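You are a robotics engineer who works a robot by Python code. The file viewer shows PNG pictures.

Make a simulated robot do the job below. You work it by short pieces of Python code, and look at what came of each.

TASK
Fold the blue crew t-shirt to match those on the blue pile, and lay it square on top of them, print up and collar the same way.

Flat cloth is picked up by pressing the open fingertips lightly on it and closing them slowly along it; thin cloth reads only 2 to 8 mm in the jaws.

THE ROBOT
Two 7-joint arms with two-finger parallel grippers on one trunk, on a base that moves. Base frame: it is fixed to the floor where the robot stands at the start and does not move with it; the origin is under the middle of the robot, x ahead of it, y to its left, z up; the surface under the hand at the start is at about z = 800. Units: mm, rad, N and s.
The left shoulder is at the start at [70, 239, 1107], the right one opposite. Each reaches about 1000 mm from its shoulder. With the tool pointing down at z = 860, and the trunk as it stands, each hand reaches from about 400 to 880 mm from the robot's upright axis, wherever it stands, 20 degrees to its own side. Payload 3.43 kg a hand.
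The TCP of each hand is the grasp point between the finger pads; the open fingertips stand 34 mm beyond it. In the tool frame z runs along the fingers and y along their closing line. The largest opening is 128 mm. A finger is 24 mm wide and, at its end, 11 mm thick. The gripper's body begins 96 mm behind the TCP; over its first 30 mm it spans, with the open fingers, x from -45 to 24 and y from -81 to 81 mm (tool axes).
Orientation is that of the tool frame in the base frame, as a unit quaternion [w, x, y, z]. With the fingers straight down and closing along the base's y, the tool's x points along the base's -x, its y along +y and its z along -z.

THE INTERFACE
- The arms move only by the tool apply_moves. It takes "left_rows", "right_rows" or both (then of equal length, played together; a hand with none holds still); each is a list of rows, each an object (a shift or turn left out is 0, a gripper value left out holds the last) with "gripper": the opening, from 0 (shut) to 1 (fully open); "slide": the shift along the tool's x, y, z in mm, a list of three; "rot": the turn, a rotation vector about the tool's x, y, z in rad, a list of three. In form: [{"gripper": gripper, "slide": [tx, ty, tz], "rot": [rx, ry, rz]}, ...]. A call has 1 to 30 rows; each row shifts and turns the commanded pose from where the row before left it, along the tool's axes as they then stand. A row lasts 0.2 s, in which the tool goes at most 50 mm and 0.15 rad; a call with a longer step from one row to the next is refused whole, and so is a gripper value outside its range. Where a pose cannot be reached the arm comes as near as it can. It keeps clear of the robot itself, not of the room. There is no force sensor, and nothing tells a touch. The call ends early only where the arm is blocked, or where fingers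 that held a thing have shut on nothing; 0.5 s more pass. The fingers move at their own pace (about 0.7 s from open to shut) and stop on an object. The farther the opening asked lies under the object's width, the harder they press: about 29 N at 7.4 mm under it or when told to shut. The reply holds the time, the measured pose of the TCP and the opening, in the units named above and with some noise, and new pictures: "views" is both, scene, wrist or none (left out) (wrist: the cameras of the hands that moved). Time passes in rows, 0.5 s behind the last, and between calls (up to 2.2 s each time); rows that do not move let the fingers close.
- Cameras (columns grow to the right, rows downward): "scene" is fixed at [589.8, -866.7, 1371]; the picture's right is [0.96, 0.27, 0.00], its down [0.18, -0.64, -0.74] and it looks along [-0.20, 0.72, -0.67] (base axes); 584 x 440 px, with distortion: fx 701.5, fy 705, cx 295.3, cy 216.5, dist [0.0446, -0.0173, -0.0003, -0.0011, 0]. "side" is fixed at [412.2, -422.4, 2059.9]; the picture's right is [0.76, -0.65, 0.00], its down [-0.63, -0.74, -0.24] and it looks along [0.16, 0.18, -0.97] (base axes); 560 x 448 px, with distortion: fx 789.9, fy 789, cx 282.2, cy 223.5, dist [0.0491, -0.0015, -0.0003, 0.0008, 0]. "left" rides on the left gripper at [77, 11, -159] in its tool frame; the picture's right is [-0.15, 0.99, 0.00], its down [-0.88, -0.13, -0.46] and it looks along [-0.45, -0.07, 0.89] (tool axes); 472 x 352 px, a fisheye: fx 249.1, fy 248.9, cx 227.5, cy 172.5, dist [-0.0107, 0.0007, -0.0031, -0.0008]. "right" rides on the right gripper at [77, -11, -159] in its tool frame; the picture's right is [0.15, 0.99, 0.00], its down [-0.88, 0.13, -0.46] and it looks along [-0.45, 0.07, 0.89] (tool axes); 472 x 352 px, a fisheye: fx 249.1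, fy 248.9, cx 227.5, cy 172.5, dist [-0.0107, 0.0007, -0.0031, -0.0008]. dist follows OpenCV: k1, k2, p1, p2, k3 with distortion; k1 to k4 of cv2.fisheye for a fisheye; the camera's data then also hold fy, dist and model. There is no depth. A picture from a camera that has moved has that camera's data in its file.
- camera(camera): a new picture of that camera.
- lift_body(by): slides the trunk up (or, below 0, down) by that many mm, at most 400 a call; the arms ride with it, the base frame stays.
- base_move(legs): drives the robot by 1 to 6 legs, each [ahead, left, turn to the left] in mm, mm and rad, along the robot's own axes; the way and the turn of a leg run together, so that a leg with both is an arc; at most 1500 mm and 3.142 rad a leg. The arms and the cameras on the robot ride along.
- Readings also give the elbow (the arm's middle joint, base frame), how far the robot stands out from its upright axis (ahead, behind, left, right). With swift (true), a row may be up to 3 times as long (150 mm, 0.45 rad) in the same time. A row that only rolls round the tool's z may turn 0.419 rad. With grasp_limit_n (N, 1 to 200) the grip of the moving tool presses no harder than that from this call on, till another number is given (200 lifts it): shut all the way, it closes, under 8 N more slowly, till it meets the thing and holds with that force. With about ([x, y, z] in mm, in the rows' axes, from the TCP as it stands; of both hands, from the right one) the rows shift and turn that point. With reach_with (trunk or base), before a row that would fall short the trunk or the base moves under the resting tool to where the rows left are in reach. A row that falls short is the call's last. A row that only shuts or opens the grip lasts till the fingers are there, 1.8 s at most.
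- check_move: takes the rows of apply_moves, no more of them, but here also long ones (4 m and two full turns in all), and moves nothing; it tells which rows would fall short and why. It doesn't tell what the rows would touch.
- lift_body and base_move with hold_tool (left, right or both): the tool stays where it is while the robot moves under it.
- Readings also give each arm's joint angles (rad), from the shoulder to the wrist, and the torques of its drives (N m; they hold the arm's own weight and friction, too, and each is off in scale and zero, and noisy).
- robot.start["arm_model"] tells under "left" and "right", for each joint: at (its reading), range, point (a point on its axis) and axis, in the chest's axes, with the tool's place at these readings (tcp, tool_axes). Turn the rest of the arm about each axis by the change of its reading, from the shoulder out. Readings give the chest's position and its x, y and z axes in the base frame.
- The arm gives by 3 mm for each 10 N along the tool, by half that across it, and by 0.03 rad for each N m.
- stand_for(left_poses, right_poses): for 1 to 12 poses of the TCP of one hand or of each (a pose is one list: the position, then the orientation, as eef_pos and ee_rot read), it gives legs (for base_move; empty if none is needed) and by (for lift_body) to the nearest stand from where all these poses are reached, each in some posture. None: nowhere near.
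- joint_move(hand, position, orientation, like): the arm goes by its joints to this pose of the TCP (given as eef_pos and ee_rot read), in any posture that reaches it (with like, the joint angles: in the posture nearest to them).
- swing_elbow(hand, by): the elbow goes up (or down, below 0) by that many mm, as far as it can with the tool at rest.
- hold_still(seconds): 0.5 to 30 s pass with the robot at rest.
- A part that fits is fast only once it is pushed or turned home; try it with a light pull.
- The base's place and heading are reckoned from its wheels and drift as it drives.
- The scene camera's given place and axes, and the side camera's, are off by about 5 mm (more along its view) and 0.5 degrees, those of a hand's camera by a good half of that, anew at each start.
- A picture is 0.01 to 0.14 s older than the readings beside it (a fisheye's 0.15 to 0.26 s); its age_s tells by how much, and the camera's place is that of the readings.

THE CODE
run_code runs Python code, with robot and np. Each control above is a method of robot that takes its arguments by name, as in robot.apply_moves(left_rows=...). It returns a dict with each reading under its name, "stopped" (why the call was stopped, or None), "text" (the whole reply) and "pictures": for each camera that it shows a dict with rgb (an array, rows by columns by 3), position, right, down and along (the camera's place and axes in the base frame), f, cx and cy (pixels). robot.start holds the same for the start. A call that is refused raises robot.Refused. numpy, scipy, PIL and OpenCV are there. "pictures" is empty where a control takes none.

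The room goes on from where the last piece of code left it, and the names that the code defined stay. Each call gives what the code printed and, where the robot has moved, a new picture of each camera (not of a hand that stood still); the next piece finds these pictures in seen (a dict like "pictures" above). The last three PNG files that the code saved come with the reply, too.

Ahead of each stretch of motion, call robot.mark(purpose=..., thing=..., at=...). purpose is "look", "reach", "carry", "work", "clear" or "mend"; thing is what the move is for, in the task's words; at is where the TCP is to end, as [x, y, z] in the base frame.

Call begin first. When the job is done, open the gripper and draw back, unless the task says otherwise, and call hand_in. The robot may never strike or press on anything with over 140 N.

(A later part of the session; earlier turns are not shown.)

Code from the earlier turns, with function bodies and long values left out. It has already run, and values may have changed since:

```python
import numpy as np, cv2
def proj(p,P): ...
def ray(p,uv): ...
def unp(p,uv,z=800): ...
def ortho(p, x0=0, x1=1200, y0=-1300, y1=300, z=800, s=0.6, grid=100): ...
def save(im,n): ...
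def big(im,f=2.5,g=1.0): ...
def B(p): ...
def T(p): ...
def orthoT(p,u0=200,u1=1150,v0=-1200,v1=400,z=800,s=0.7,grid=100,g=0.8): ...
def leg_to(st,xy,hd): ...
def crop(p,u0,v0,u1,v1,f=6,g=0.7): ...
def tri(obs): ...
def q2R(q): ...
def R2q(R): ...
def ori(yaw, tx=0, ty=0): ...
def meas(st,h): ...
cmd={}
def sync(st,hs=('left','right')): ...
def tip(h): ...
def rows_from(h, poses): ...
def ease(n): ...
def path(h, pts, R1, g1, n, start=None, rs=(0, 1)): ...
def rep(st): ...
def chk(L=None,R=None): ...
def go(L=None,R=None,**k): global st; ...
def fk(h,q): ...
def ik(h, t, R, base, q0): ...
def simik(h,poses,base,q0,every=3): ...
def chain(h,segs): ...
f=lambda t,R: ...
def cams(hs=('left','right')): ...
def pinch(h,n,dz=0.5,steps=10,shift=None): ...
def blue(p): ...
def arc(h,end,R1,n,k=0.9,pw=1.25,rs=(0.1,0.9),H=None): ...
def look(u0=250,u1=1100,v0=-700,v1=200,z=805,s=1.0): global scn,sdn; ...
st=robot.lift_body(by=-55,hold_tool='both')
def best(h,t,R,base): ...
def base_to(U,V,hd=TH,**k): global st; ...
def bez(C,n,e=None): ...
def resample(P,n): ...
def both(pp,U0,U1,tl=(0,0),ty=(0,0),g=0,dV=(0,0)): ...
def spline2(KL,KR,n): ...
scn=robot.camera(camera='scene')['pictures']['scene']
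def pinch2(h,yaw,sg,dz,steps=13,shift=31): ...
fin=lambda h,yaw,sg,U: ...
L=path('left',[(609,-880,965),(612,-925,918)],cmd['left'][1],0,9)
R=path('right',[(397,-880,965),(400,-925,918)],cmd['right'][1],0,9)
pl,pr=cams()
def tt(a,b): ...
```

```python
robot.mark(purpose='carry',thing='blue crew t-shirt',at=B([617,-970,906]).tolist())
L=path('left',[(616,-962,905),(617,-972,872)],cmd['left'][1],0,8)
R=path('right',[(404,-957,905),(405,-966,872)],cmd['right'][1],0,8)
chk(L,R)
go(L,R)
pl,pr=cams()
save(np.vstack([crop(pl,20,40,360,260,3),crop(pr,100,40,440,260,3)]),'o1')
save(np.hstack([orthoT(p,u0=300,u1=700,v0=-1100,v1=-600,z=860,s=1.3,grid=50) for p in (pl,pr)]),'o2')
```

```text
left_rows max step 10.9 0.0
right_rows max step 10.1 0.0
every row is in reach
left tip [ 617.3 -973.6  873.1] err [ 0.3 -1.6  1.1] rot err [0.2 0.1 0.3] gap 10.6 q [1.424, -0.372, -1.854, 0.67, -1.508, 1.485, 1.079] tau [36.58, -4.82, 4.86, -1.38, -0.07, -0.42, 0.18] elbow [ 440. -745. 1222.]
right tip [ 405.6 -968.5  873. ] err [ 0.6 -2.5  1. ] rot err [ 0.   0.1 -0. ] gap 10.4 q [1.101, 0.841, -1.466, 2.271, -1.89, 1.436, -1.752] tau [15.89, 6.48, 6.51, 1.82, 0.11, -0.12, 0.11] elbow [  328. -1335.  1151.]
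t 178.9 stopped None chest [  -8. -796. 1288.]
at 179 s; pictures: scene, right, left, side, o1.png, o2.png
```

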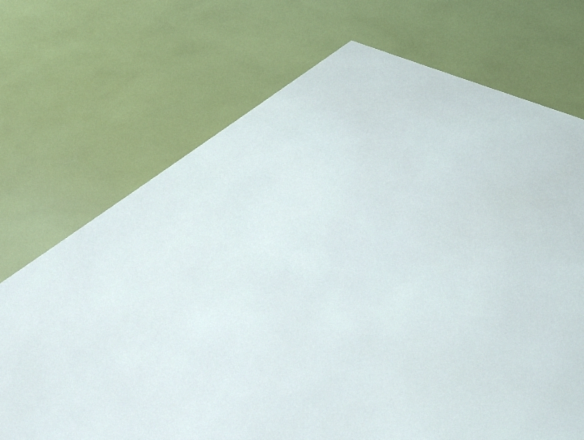

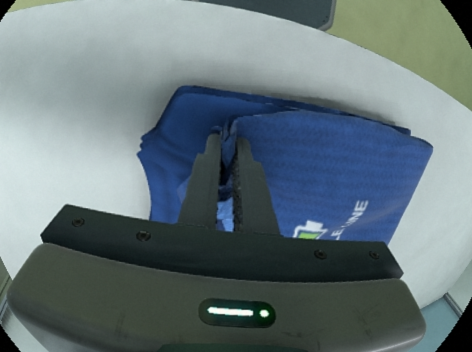

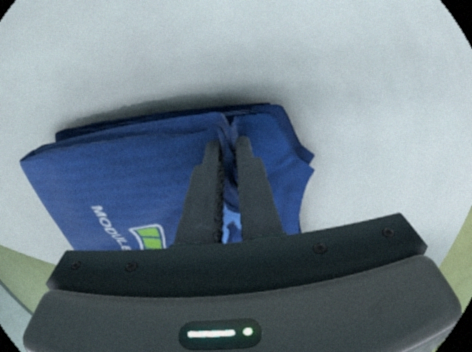

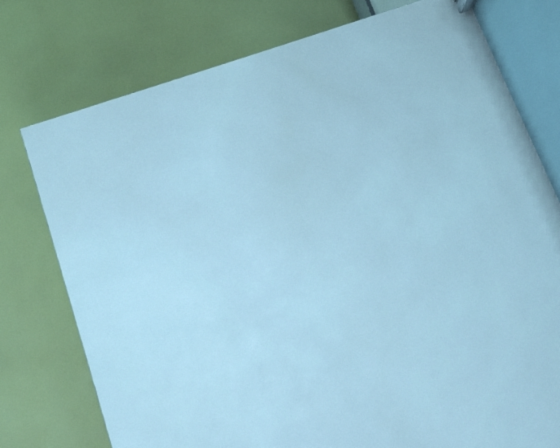

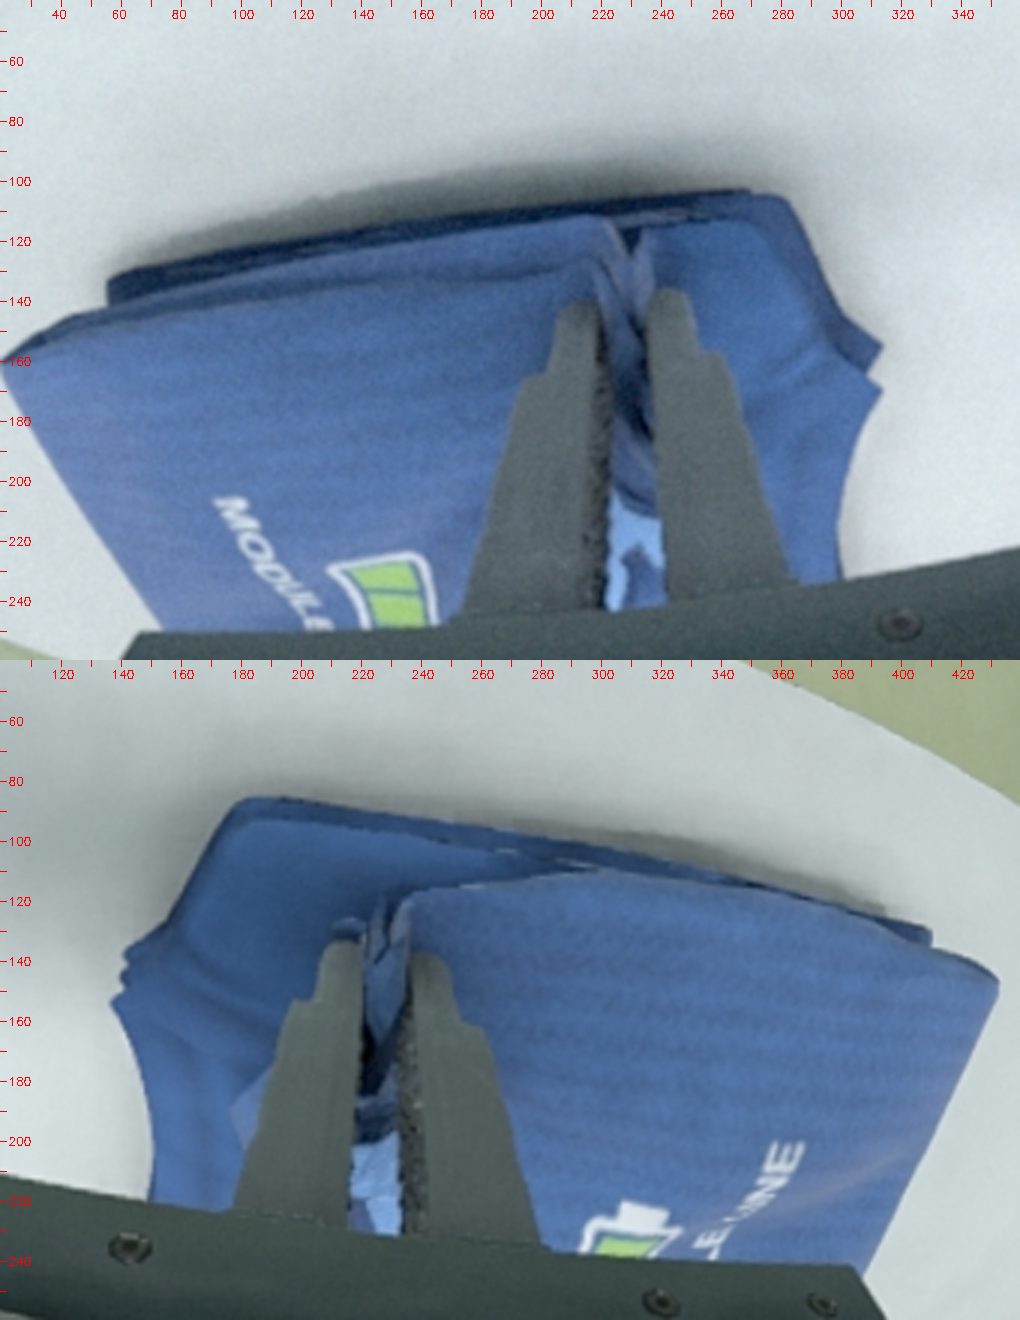

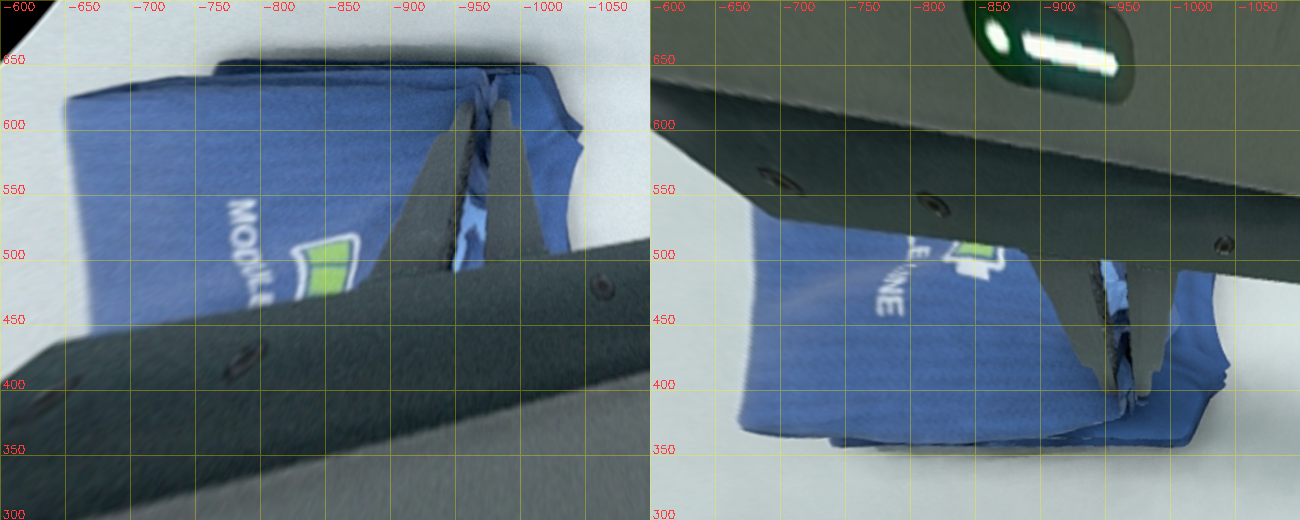

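```python
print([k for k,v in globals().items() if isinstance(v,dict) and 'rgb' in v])
save(np.hstack([orthoT(p,u0=300,u1=800,v0=-550,v1=-0,z=810,s=1.4,grid=50,g=0.65) for p in (sdn,scn)]),'o1')
save(np.hstack([crop(pl,10,130,180,270,5),crop(pr,270,120,440,260,5)]),'o2')
print(T(pl['position']),T(pr['position']))
```

```text
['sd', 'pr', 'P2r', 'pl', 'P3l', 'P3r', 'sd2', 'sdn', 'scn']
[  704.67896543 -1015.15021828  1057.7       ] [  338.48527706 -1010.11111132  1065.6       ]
at 179 s; pictures: o1.png, o2.png
```

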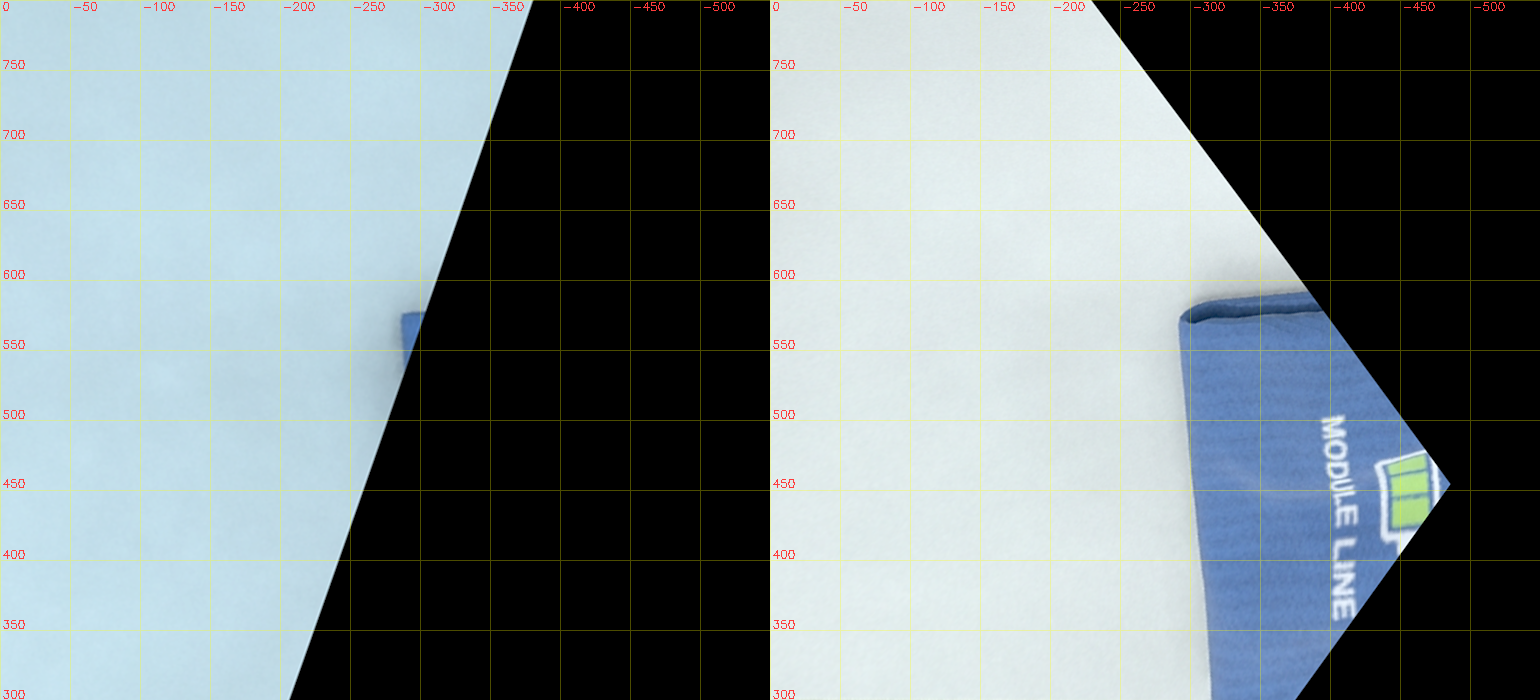

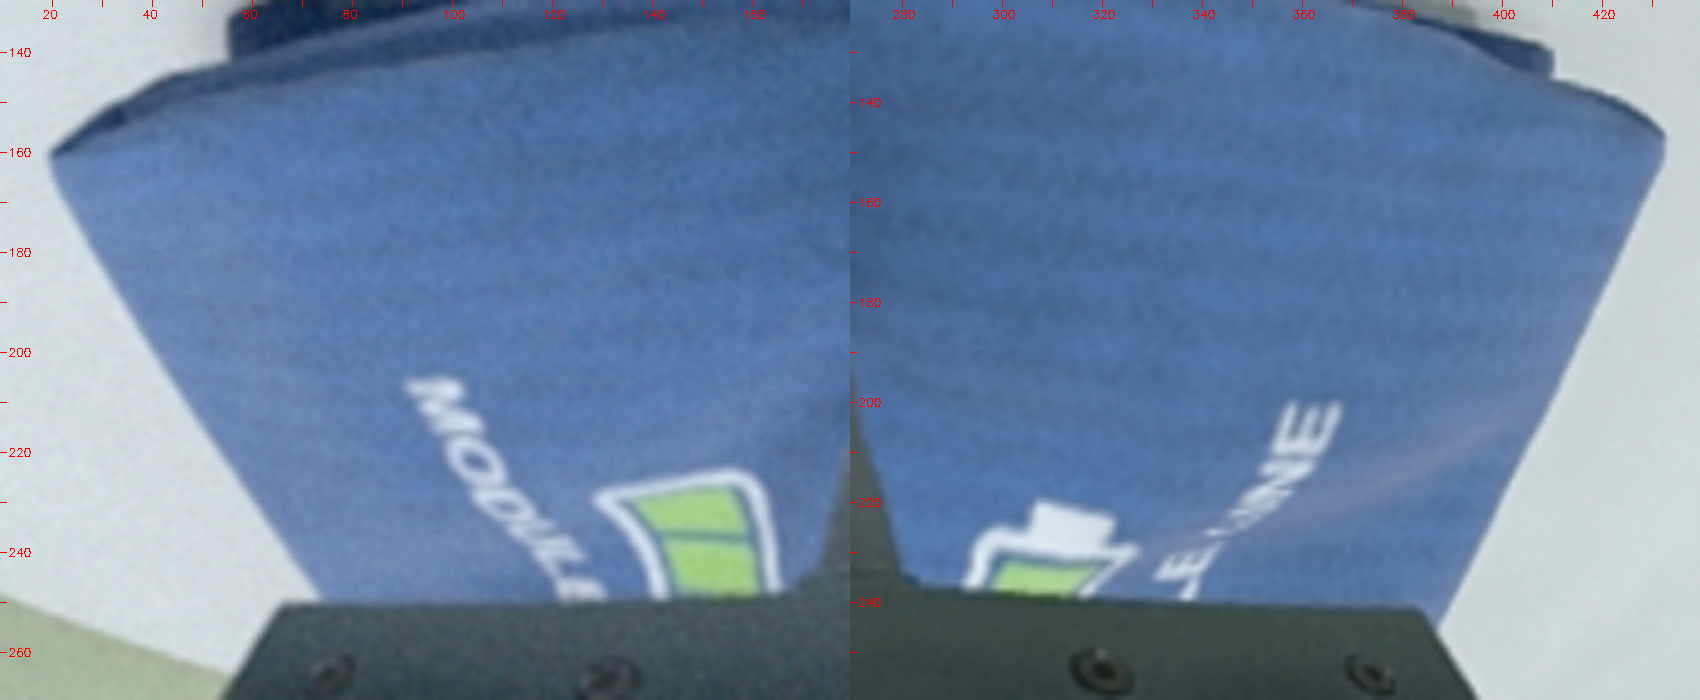

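```python
print(tri([(pl,(128,247.5)),(pr,(335,233))]))
def unpinch(h,z0,z1,g0=10.5,g1=84,n=10,dU=0):
    t0=tip(h); R=cmd[h][1]; out=[]
    for f in (0.35,0.8,1.0): out.append((np.array([t0[0]+dU*f,t0[1]+2*f,t0[2]+(z0-t0[2])*f]),R,0))
    for i in range(1,n+1):
        f=i/n; g=g0+(g1-g0)*f
        out.append((np.array([t0[0]+dU,t0[1]+2-(g-g0)/2,z0+(z1-z0)*f]),R,g))
    return out
L=unpinch('left',860,863.5,dU=-2); R=unpinch('right',860,863.5,dU=-2)
chk(L,R); print(L[-1][0],R[-1][0])
```

```text
(array([ 492.5, -825.8,  878.2]), [array([ 0.4, -0.2]), array([0.5, 0.2])])
left_rows max step 5.5 0.0
right_rows max step 5.5 0.0
left hand would fall short: row 7 (row 7: joint 2 at its end (1 is at the shoulder); short by 4.0 mm and 0.0 rad; no clear posture reaches the last pose from here; it does with the base 100.0 mm ahead and 0.0 to the left; it does with the tool turned by [-0.244, -0.105, -0.017] rad about the base axes; with reach_with the robot looks for a place from which the rows are in reach)
[  615.   -1006.75   863.5 ] [  403.   -1000.75   863.5 ]
at 179 s; pictures: scene, side
```

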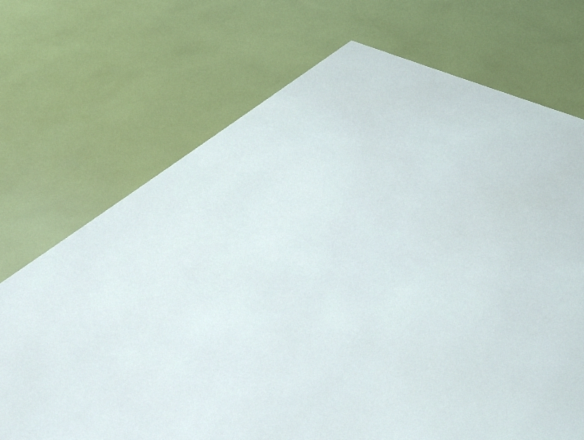

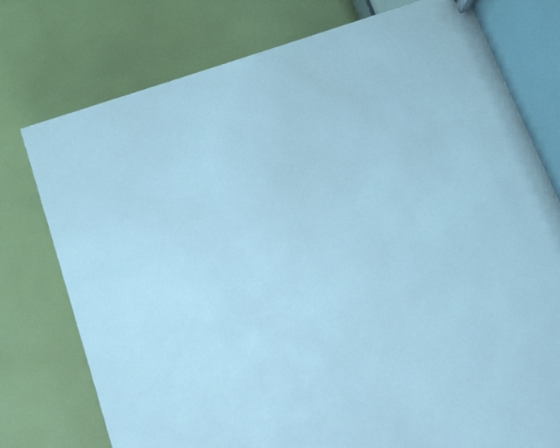

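```python
print(st['text'][:2500])
save(big(pr['rgb'],2,0.7),'o1')
```

```text
t: 178.9
left_eef_pos: [226.6, -1136.0, 906.6]
left_ee_rot: [-0.084, 0.981, -0.177, -0.012]
left_finger_gap: 10.6
left_joint angles: [1.424, -0.372, -1.854, 0.67, -1.508, 1.485, 1.079]
left_joint torques: [36.58, -4.82, 4.86, -1.38, -0.07, -0.42, 0.18]
left_elbow: [144.0, -853.0, 1222.0]
right_eef_pos: [30.9, -1055.2, 906.5]
right_ee_rot: [-0.012, 0.18, 0.98, 0.082]
right_finger_gap: 10.4
right_joint angles: [1.101, 0.841, -1.466, 2.271, -1.89, 1.436, -1.752]
right_joint torques: [15.89, 6.48, 6.51, 1.82, 0.11, -0.12, 0.11]
right_elbow: [-173.0, -1364.0, 1151.0]
left joints allow a turn about the tool's z of: [4.014, -1.92]
right joints allow a turn about the tool's z of: [4.887, -1.222]
trunk travel left (down, up): [-762.0, 178.0]
robot x, y, heading: [-296.3, -731.9, -0.379]
stands out: [740.0, 300.0, 320.0, 610.0]
chest position: [-292.9, -739.8, 1287.5]
chest axes: [[0.9286, -0.3712, -0.0037], [0.3712, 0.9286, 0.0019], [0.0027, -0.0031, 1.0]]
at 179 s; pictures: o1.png
```

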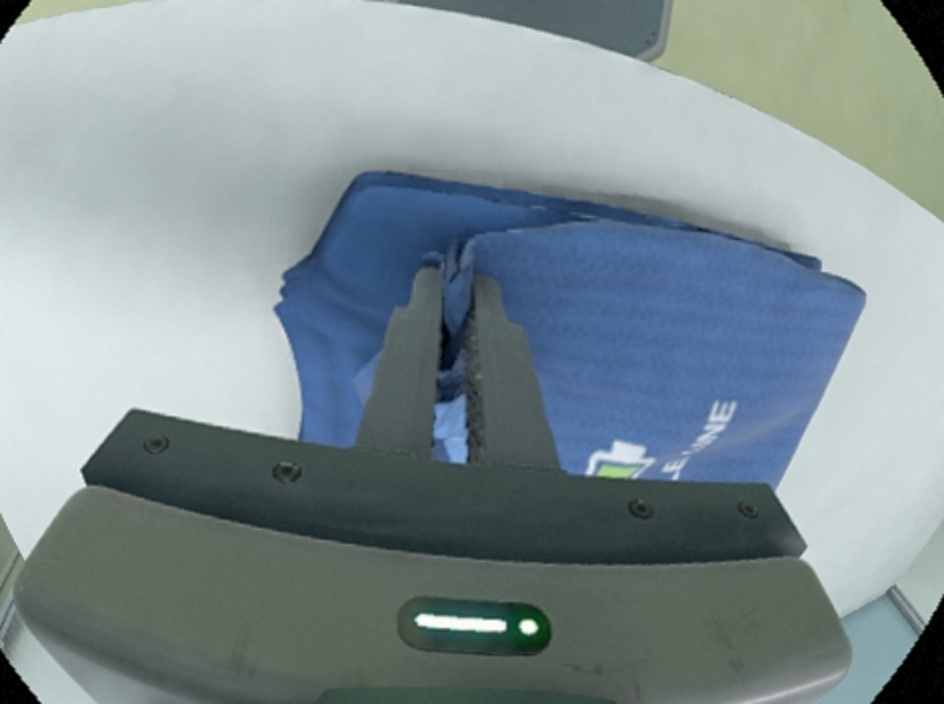

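```python
robot.mark(purpose='carry',thing='blue crew t-shirt',at=B([615,-972,906]).tolist())
base_to(-14,-900,hd=st['robot x, y, heading'][2],hold_tool='both')
old={h:tip(h).copy() for h in cmd}
print(old)
pl2,pr2=cams()
save(np.hstack([orthoT(p,u0=300,u1=700,v0=-1100,v1=-600,z=860,s=1.3,grid=50) for p in (pl2,pr2)]),'o2')
L=unpinch('left',860,863.5,dU=-2); R=unpinch('right',860,863.5,dU=-2)
chk(L,R)
```

```text
leg [   1.277 -110.514    0.   ]
left tip [ 617.  -976.8  872.5] err [-0.  -4.8  0.5] rot err [0.1 0.1 0.2] gap 10.6 q [1.482, -0.056, -1.868, 1.136, -1.538, 1.433, 1.223] tau [39.27, -1.63, 9.05, 0.56, 0.05, -0.18, 0.12] elbow [ 483. -727. 1241.]
right tip [ 405.4 -971.   873.2] err [ 0.4 -5.   1.2] rot err [-0.1  0.1 -0. ] gap 10.4 q [1.107, 0.553, -1.477, 2.204, -1.936, 1.518, -1.548] tau [18.37, 2.27, 6.51, 2.8, 0.1, -0.06, 0.18] elbow [  393. -1348.  1120.]
t 181.5 stopped None chest [  -8. -907. 1287.]
base [ -12.8 -903.7    0. ] -0.014
{'left': array([ 617., -972.,  872.]), 'right': array([ 405., -966.,  872.])}
left_rows max step 5.5 0.0
right_rows max step 5.5 0.0
every row is in reach
at 182 s; pictures: scene, side, o2.png
```

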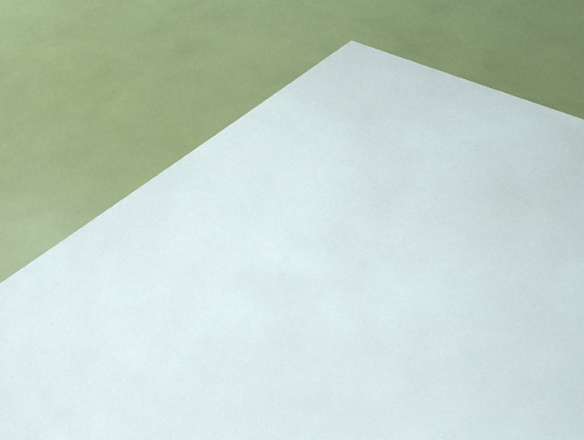

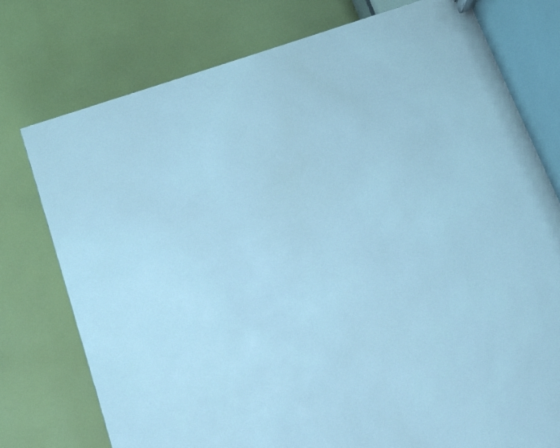

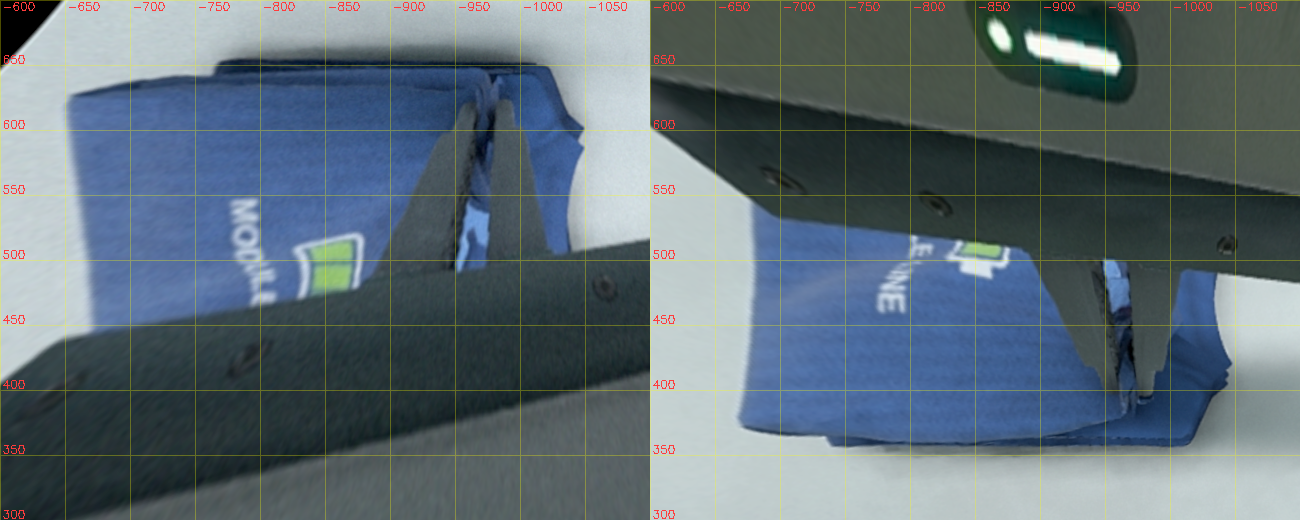

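```python
for h in cmd: cmd[h]=(cmd[h][0]+np.array([0,-4.5,0.7]),cmd[h][1])
def unpinch(h,z0,z1,g0=10.5,g1=84,n=10,dU=0,dV=2):
    t0=tip(h); R=cmd[h][1]; out=[]
    for f in (0.35,0.8,1.0): out.append((np.array([t0[0]+dU*f,t0[1]+dV*f,t0[2]+(z0-t0[2])*f]),R,0))
    for i in range(1,n+1):
        f=i/n; g=g0+(g1-g0)*f
        out.append((np.array([t0[0]+dU,t0[1]+dV-(g-g0)/2,z0+(z1-z0)*f]),R,g))
    return out
L=unpinch('left',861,864.5,dU=-3,dV=7); R=unpinch('right',861,864.5,dU=-3,dV=5)
robot.mark(purpose='carry',thing='blue crew t-shirt',at=B(L[-1][0]-34*L[-1][1][:,2]).tolist())
go(L,R)
pl,pr=cams()
save(np.vstack([crop(pl,20,40,360,260,3),crop(pr,100,40,440,260,3)]),'o1')
save(np.hstack([orthoT(p,u0=300,u1=700,v0=-1100,v1=-600,z=860,s=1.3,grid=50) for p in (pl,pr)]),'o2')
```

```text
left tip [  614.3 -1006.3   864. ] err [ 0.3 -0.1 -0.5] rot err [ 0.  -0.2  0.2] gap 84.0 q [1.459, -0.129, -1.866, 1.047, -1.539, 1.435, 1.211] tau [41.1, -2.28, 8.1, 0.59, 0.03, -0.09, 0.29] elbow [ 476. -759. 1231.]
right tip [  402.7 -1002.8   864.4] err [ 0.7 -0.6 -0.1] rot err [ 0.1 -0.  -0.1] gap 84.6 q [1.087, 0.641, -1.48, 2.232, -1.948, 1.489, -1.599] tau [17.88, 4.03, 6.6, 2.49, 0.13, -0.07, 0.14] elbow [  373. -1379.  1122.]
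t 185.1 stopped None chest [  -8. -907. 1287.]
at 185 s; pictures: scene, right, left, side, o1.png, o2.png
```

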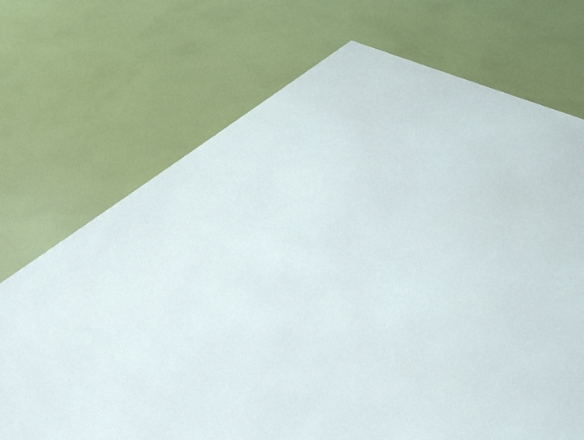

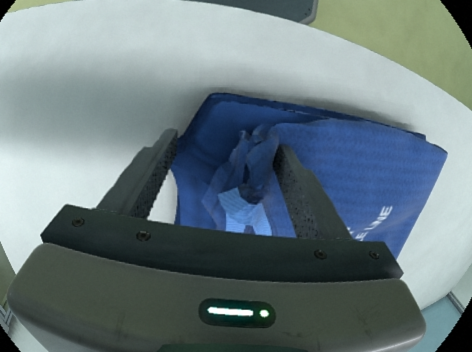

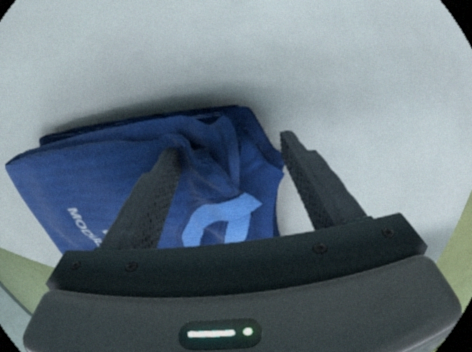

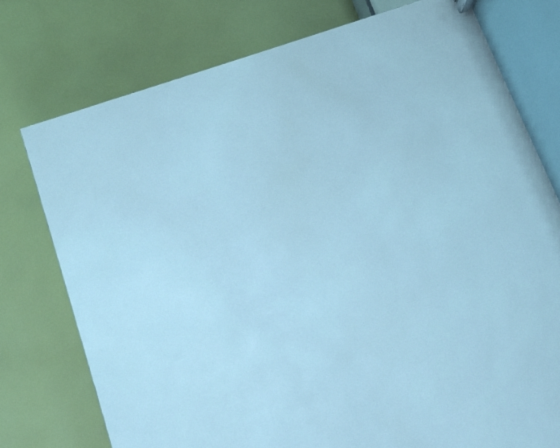

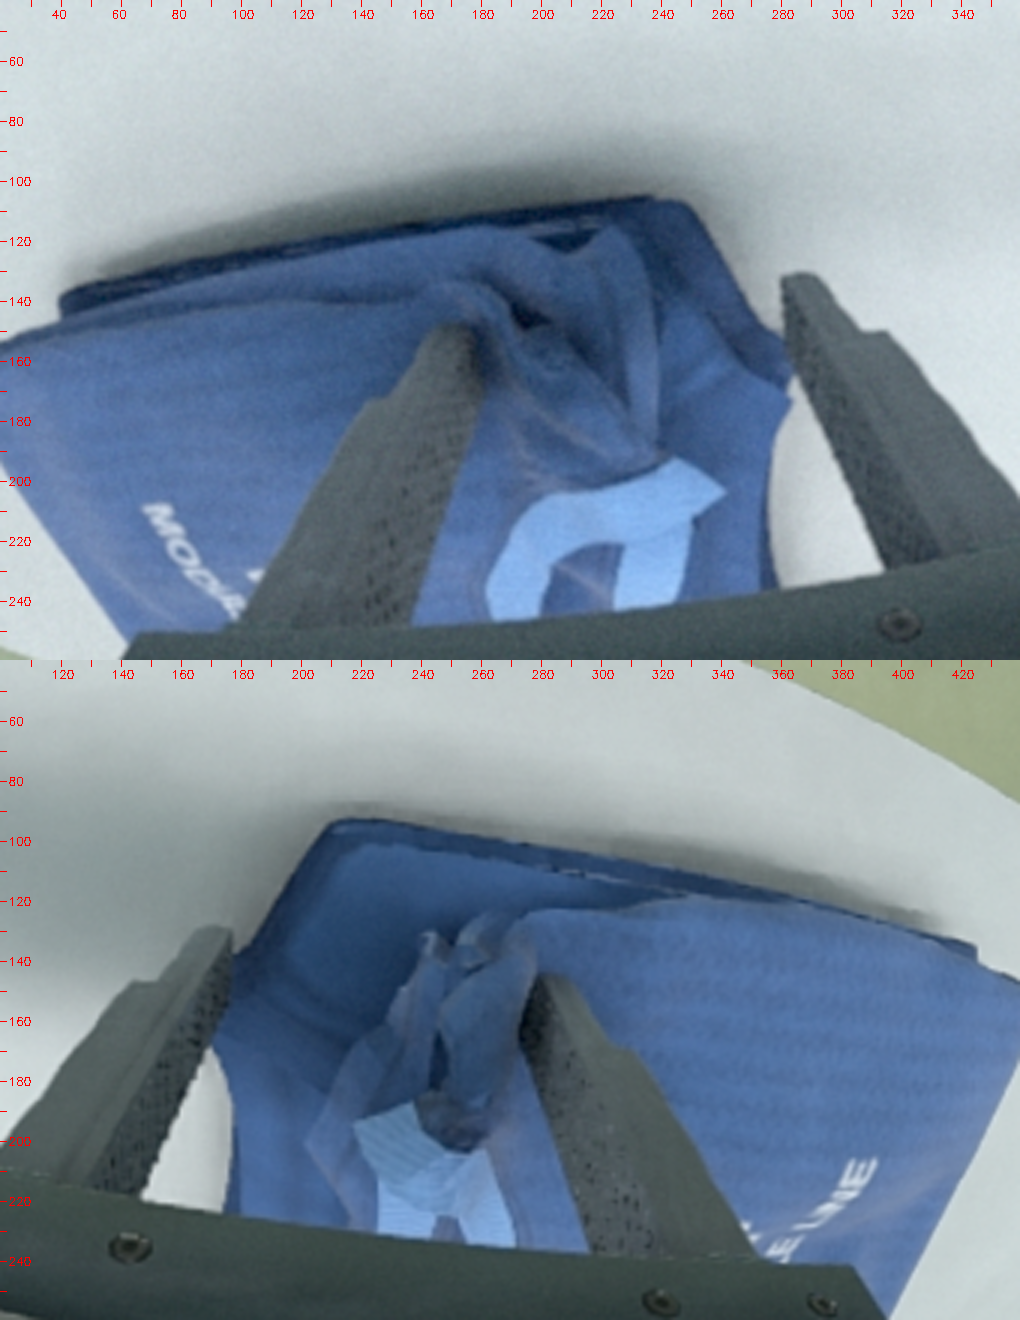

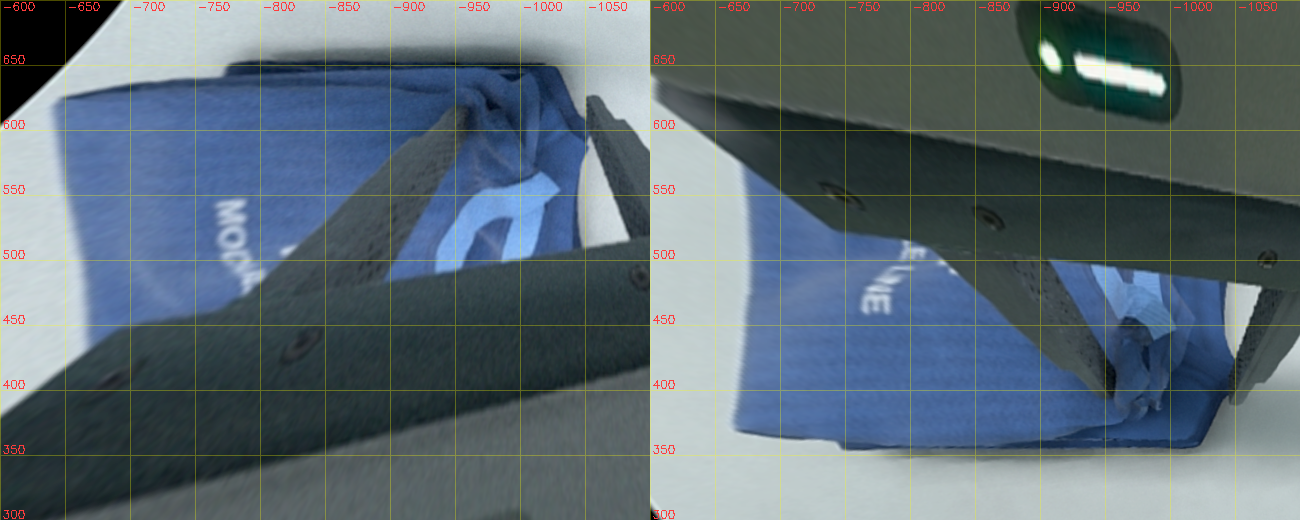

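```python
A_l,A_r=pl,pr
robot.mark(purpose='clear',thing='blue crew t-shirt',at=B([600,-985,985]).tolist())
L=path('left',[(614,-1005,905),(590,-985,945)],ori(270,3,-3),110,7)
R=path('right',[(402,-1002,905),(425,-985,945)],ori(90,-3,3),110,7)
chk(L,R)
go(L,R)
pl,pr=cams()
save(np.vstack([crop(pl,120,60,340,260,4),crop(pr,120,60,340,260,4)]),'o1')
save(np.hstack([orthoT(p,u0=300,u1=700,v0=-1100,v1=-600,z=865,s=1.5,grid=50) for p in (pl,pr)]),'o2')
```

```text
left_rows max step 16.6 0.02
right_rows max step 16.3 0.02
every row is in reach
left tip [ 590.1 -984.6  944.8] err [ 0.1  0.4 -0.2] rot err [0.3 0.1 0.2] gap 110.0 q [1.576, 0.044, -1.778, 1.368, -1.491, 1.435, 1.332] tau [40.21, -0.65, 10.67, -0.21, 0.25, 0.09, 0.21] elbow [ 490. -686. 1283.]
right tip [ 425.3 -985.   945.3] err [ 0.3 -0.   0.3] rot err [-0.1  0.  -0.3] gap 109.5 q [1.26, 0.513, -1.422, 2.199, -1.751, 1.67, -1.499] tau [20.46, 1.83, 7.14, 1.15, 0.04, 0.02, 0.14] elbow [  423. -1333.  1174.]
t 187.2 stopped None chest [  -7. -906. 1287.]
at 187 s; pictures: scene, right, left, side, o1.png, o2.png
```

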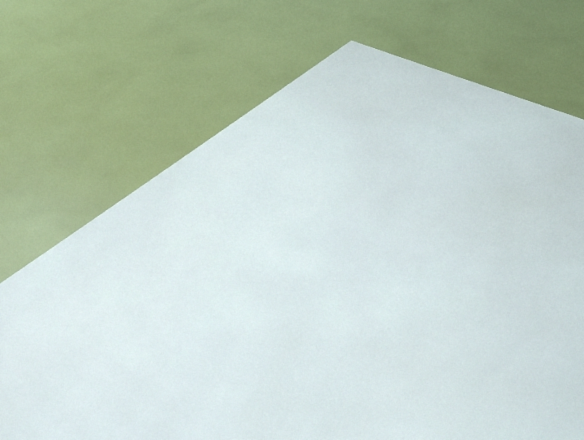

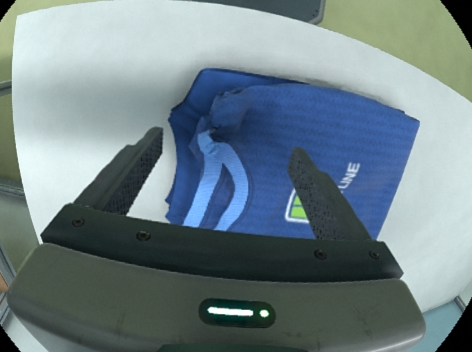

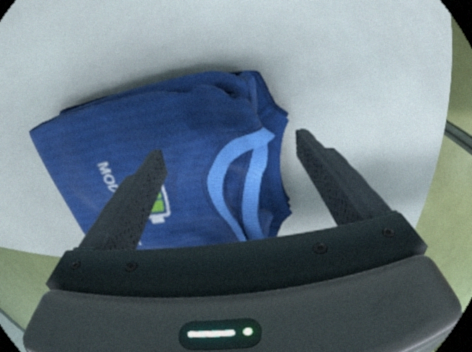

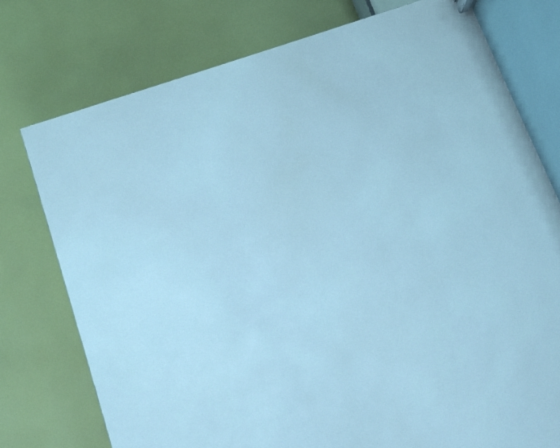

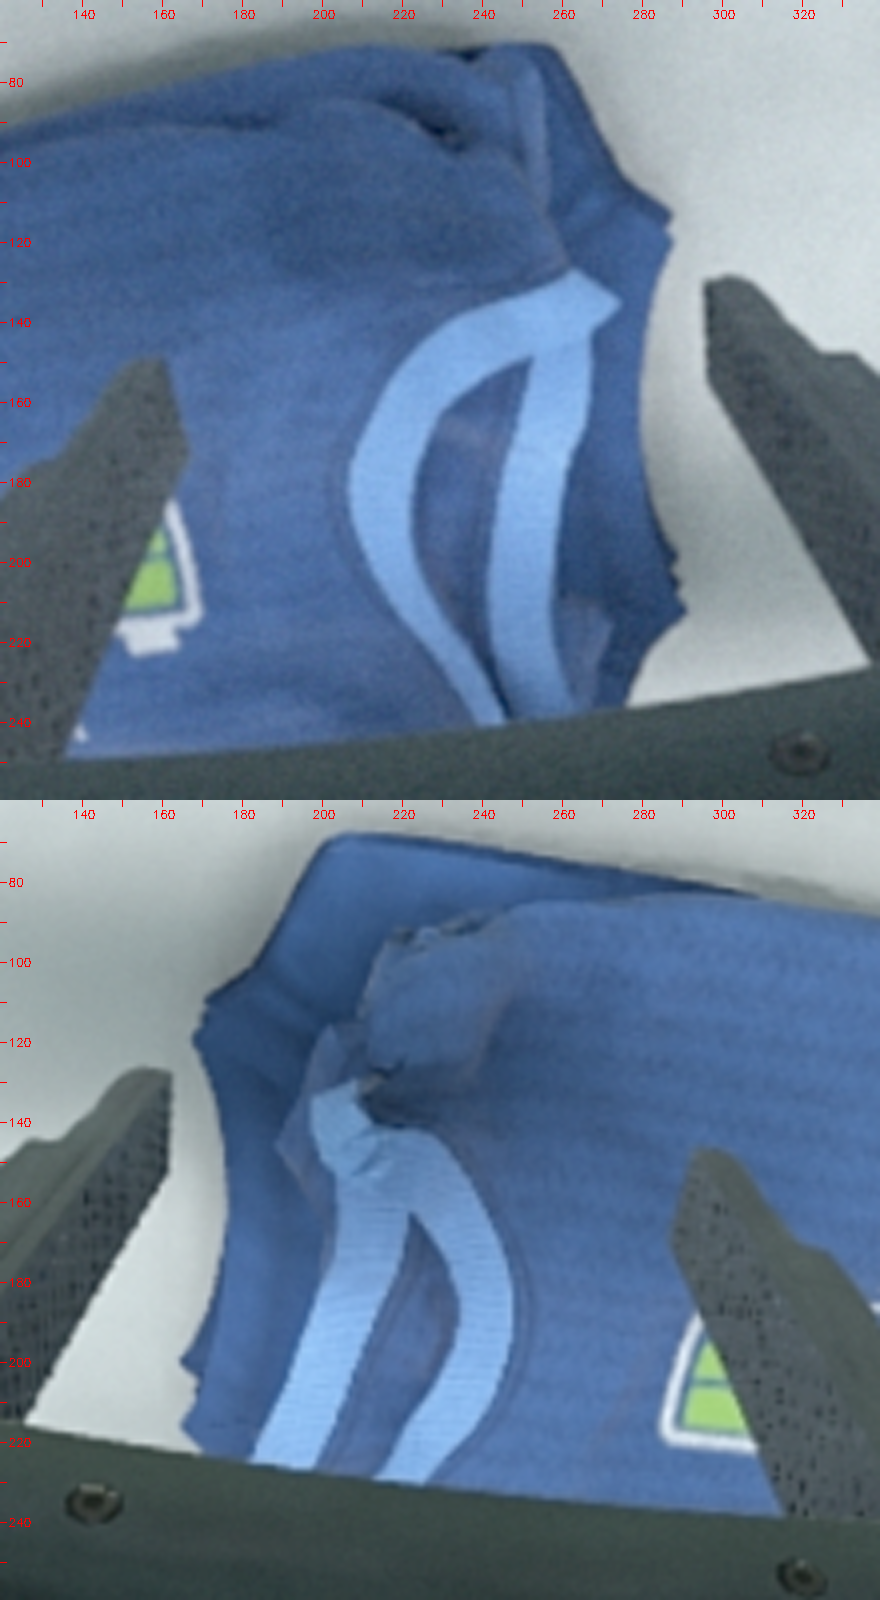

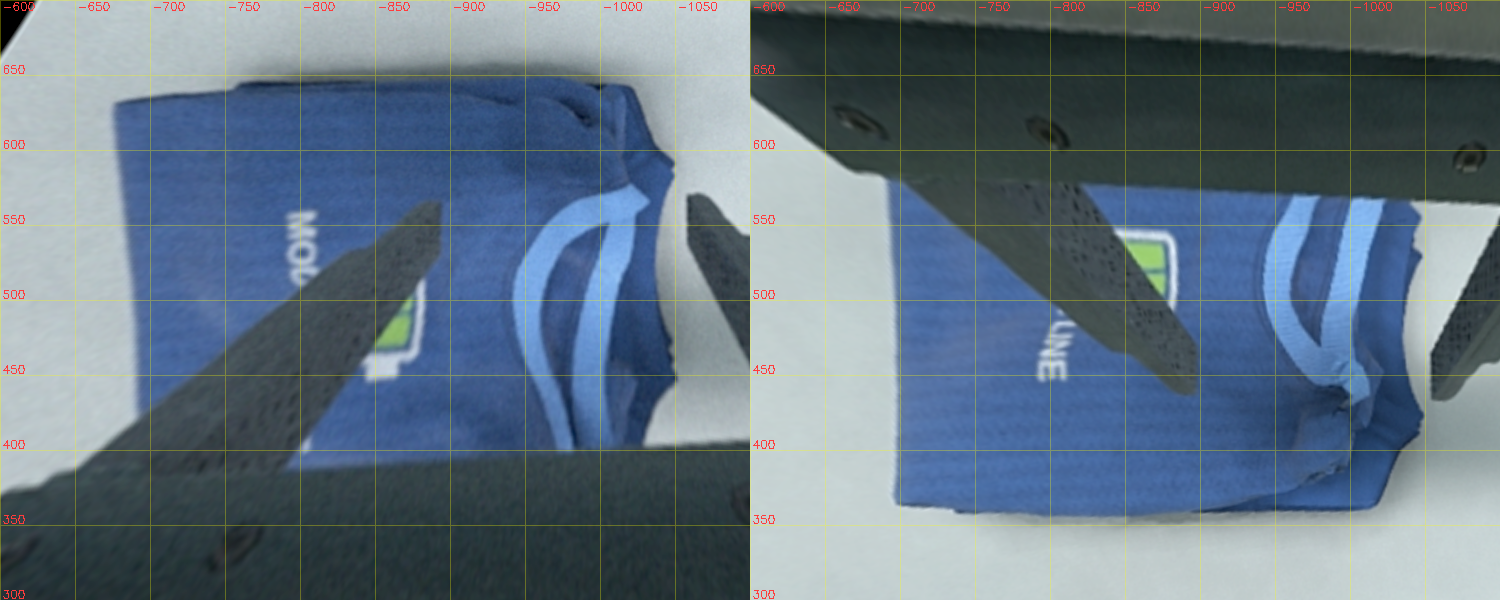

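```python
def enh(im,g=0.7): return (255*(np.clip(im/255.*1.25,0,1))**g).astype(np.uint8)
def cz(p,a,b,c,d,f):
    q=dict(p); q['rgb']=enh(p['rgb']); return crop(q,a,b,c,d,f)
save(np.hstack([cz(pr,170,70,280,200,7),cz(A_r,190,105,300,235,7)]),'o1')
save(np.hstack([cz(pl,190,60,300,190,7),cz(A_l,160,100,270,230,7)]),'o2')
for p in (pl,pr,A_l,A_r): print(T(p['position']).round())
print('far collar tip',tri([(pl,(274.5,135)),(A_l,(261.5,203.5))]))
print('far collar shoulder',tri([(pl,(263,126.5)),(A_l,(245,191.5))]))
print('near collar tip',tri([(pr,(197,134)),(A_r,(217.5,194))]))
print('near collar sh',tri([(pr,(208,129)),(A_r,(237,186.5))]))
print('flap tip',tri([(pr,(188.5,145.5)),(A_r,(201.5,199.5)),(pl,(272,215))]))
print('batt',tri([(pl,(169.5,213)),(pr,(294,187))]))
```

```text
[  677. -1007.  1133.]
[  358. -1005.  1141.]
[  701. -1047.  1049.]
[  335. -1044.  1057.]
far collar tip (array([  573.7, -1031.8,   884.3]), [array([0.8, 0.4]), array([-1.1, -0.6])])
far collar shoulder (array([  584.4, -1019.5,   881.9]), [array([0.1, 0. ]), array([-0.1, -0.1])])
near collar tip (array([  428.2, -1012. ,   894.5]), [array([ 0.7, -0.4]), array([-0.9,  0.6])])
near collar sh (array([  418.8, -1000.5,   900.9]), [array([ 1.8, -1.5]), array([-2.3,  2.1])])
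flap tip (array([  449.9, -1021.6,   868.7]), [array([ 0.2, -0.8]), array([-2.2,  1.1]), array([-1.3,  0.1])])
batt (array([ 482.1, -889.7,  886.1]), [array([ 1.1, -0.3]), array([1.1, 0.4])])
at 187 s; pictures: o1.png, o2.png
```

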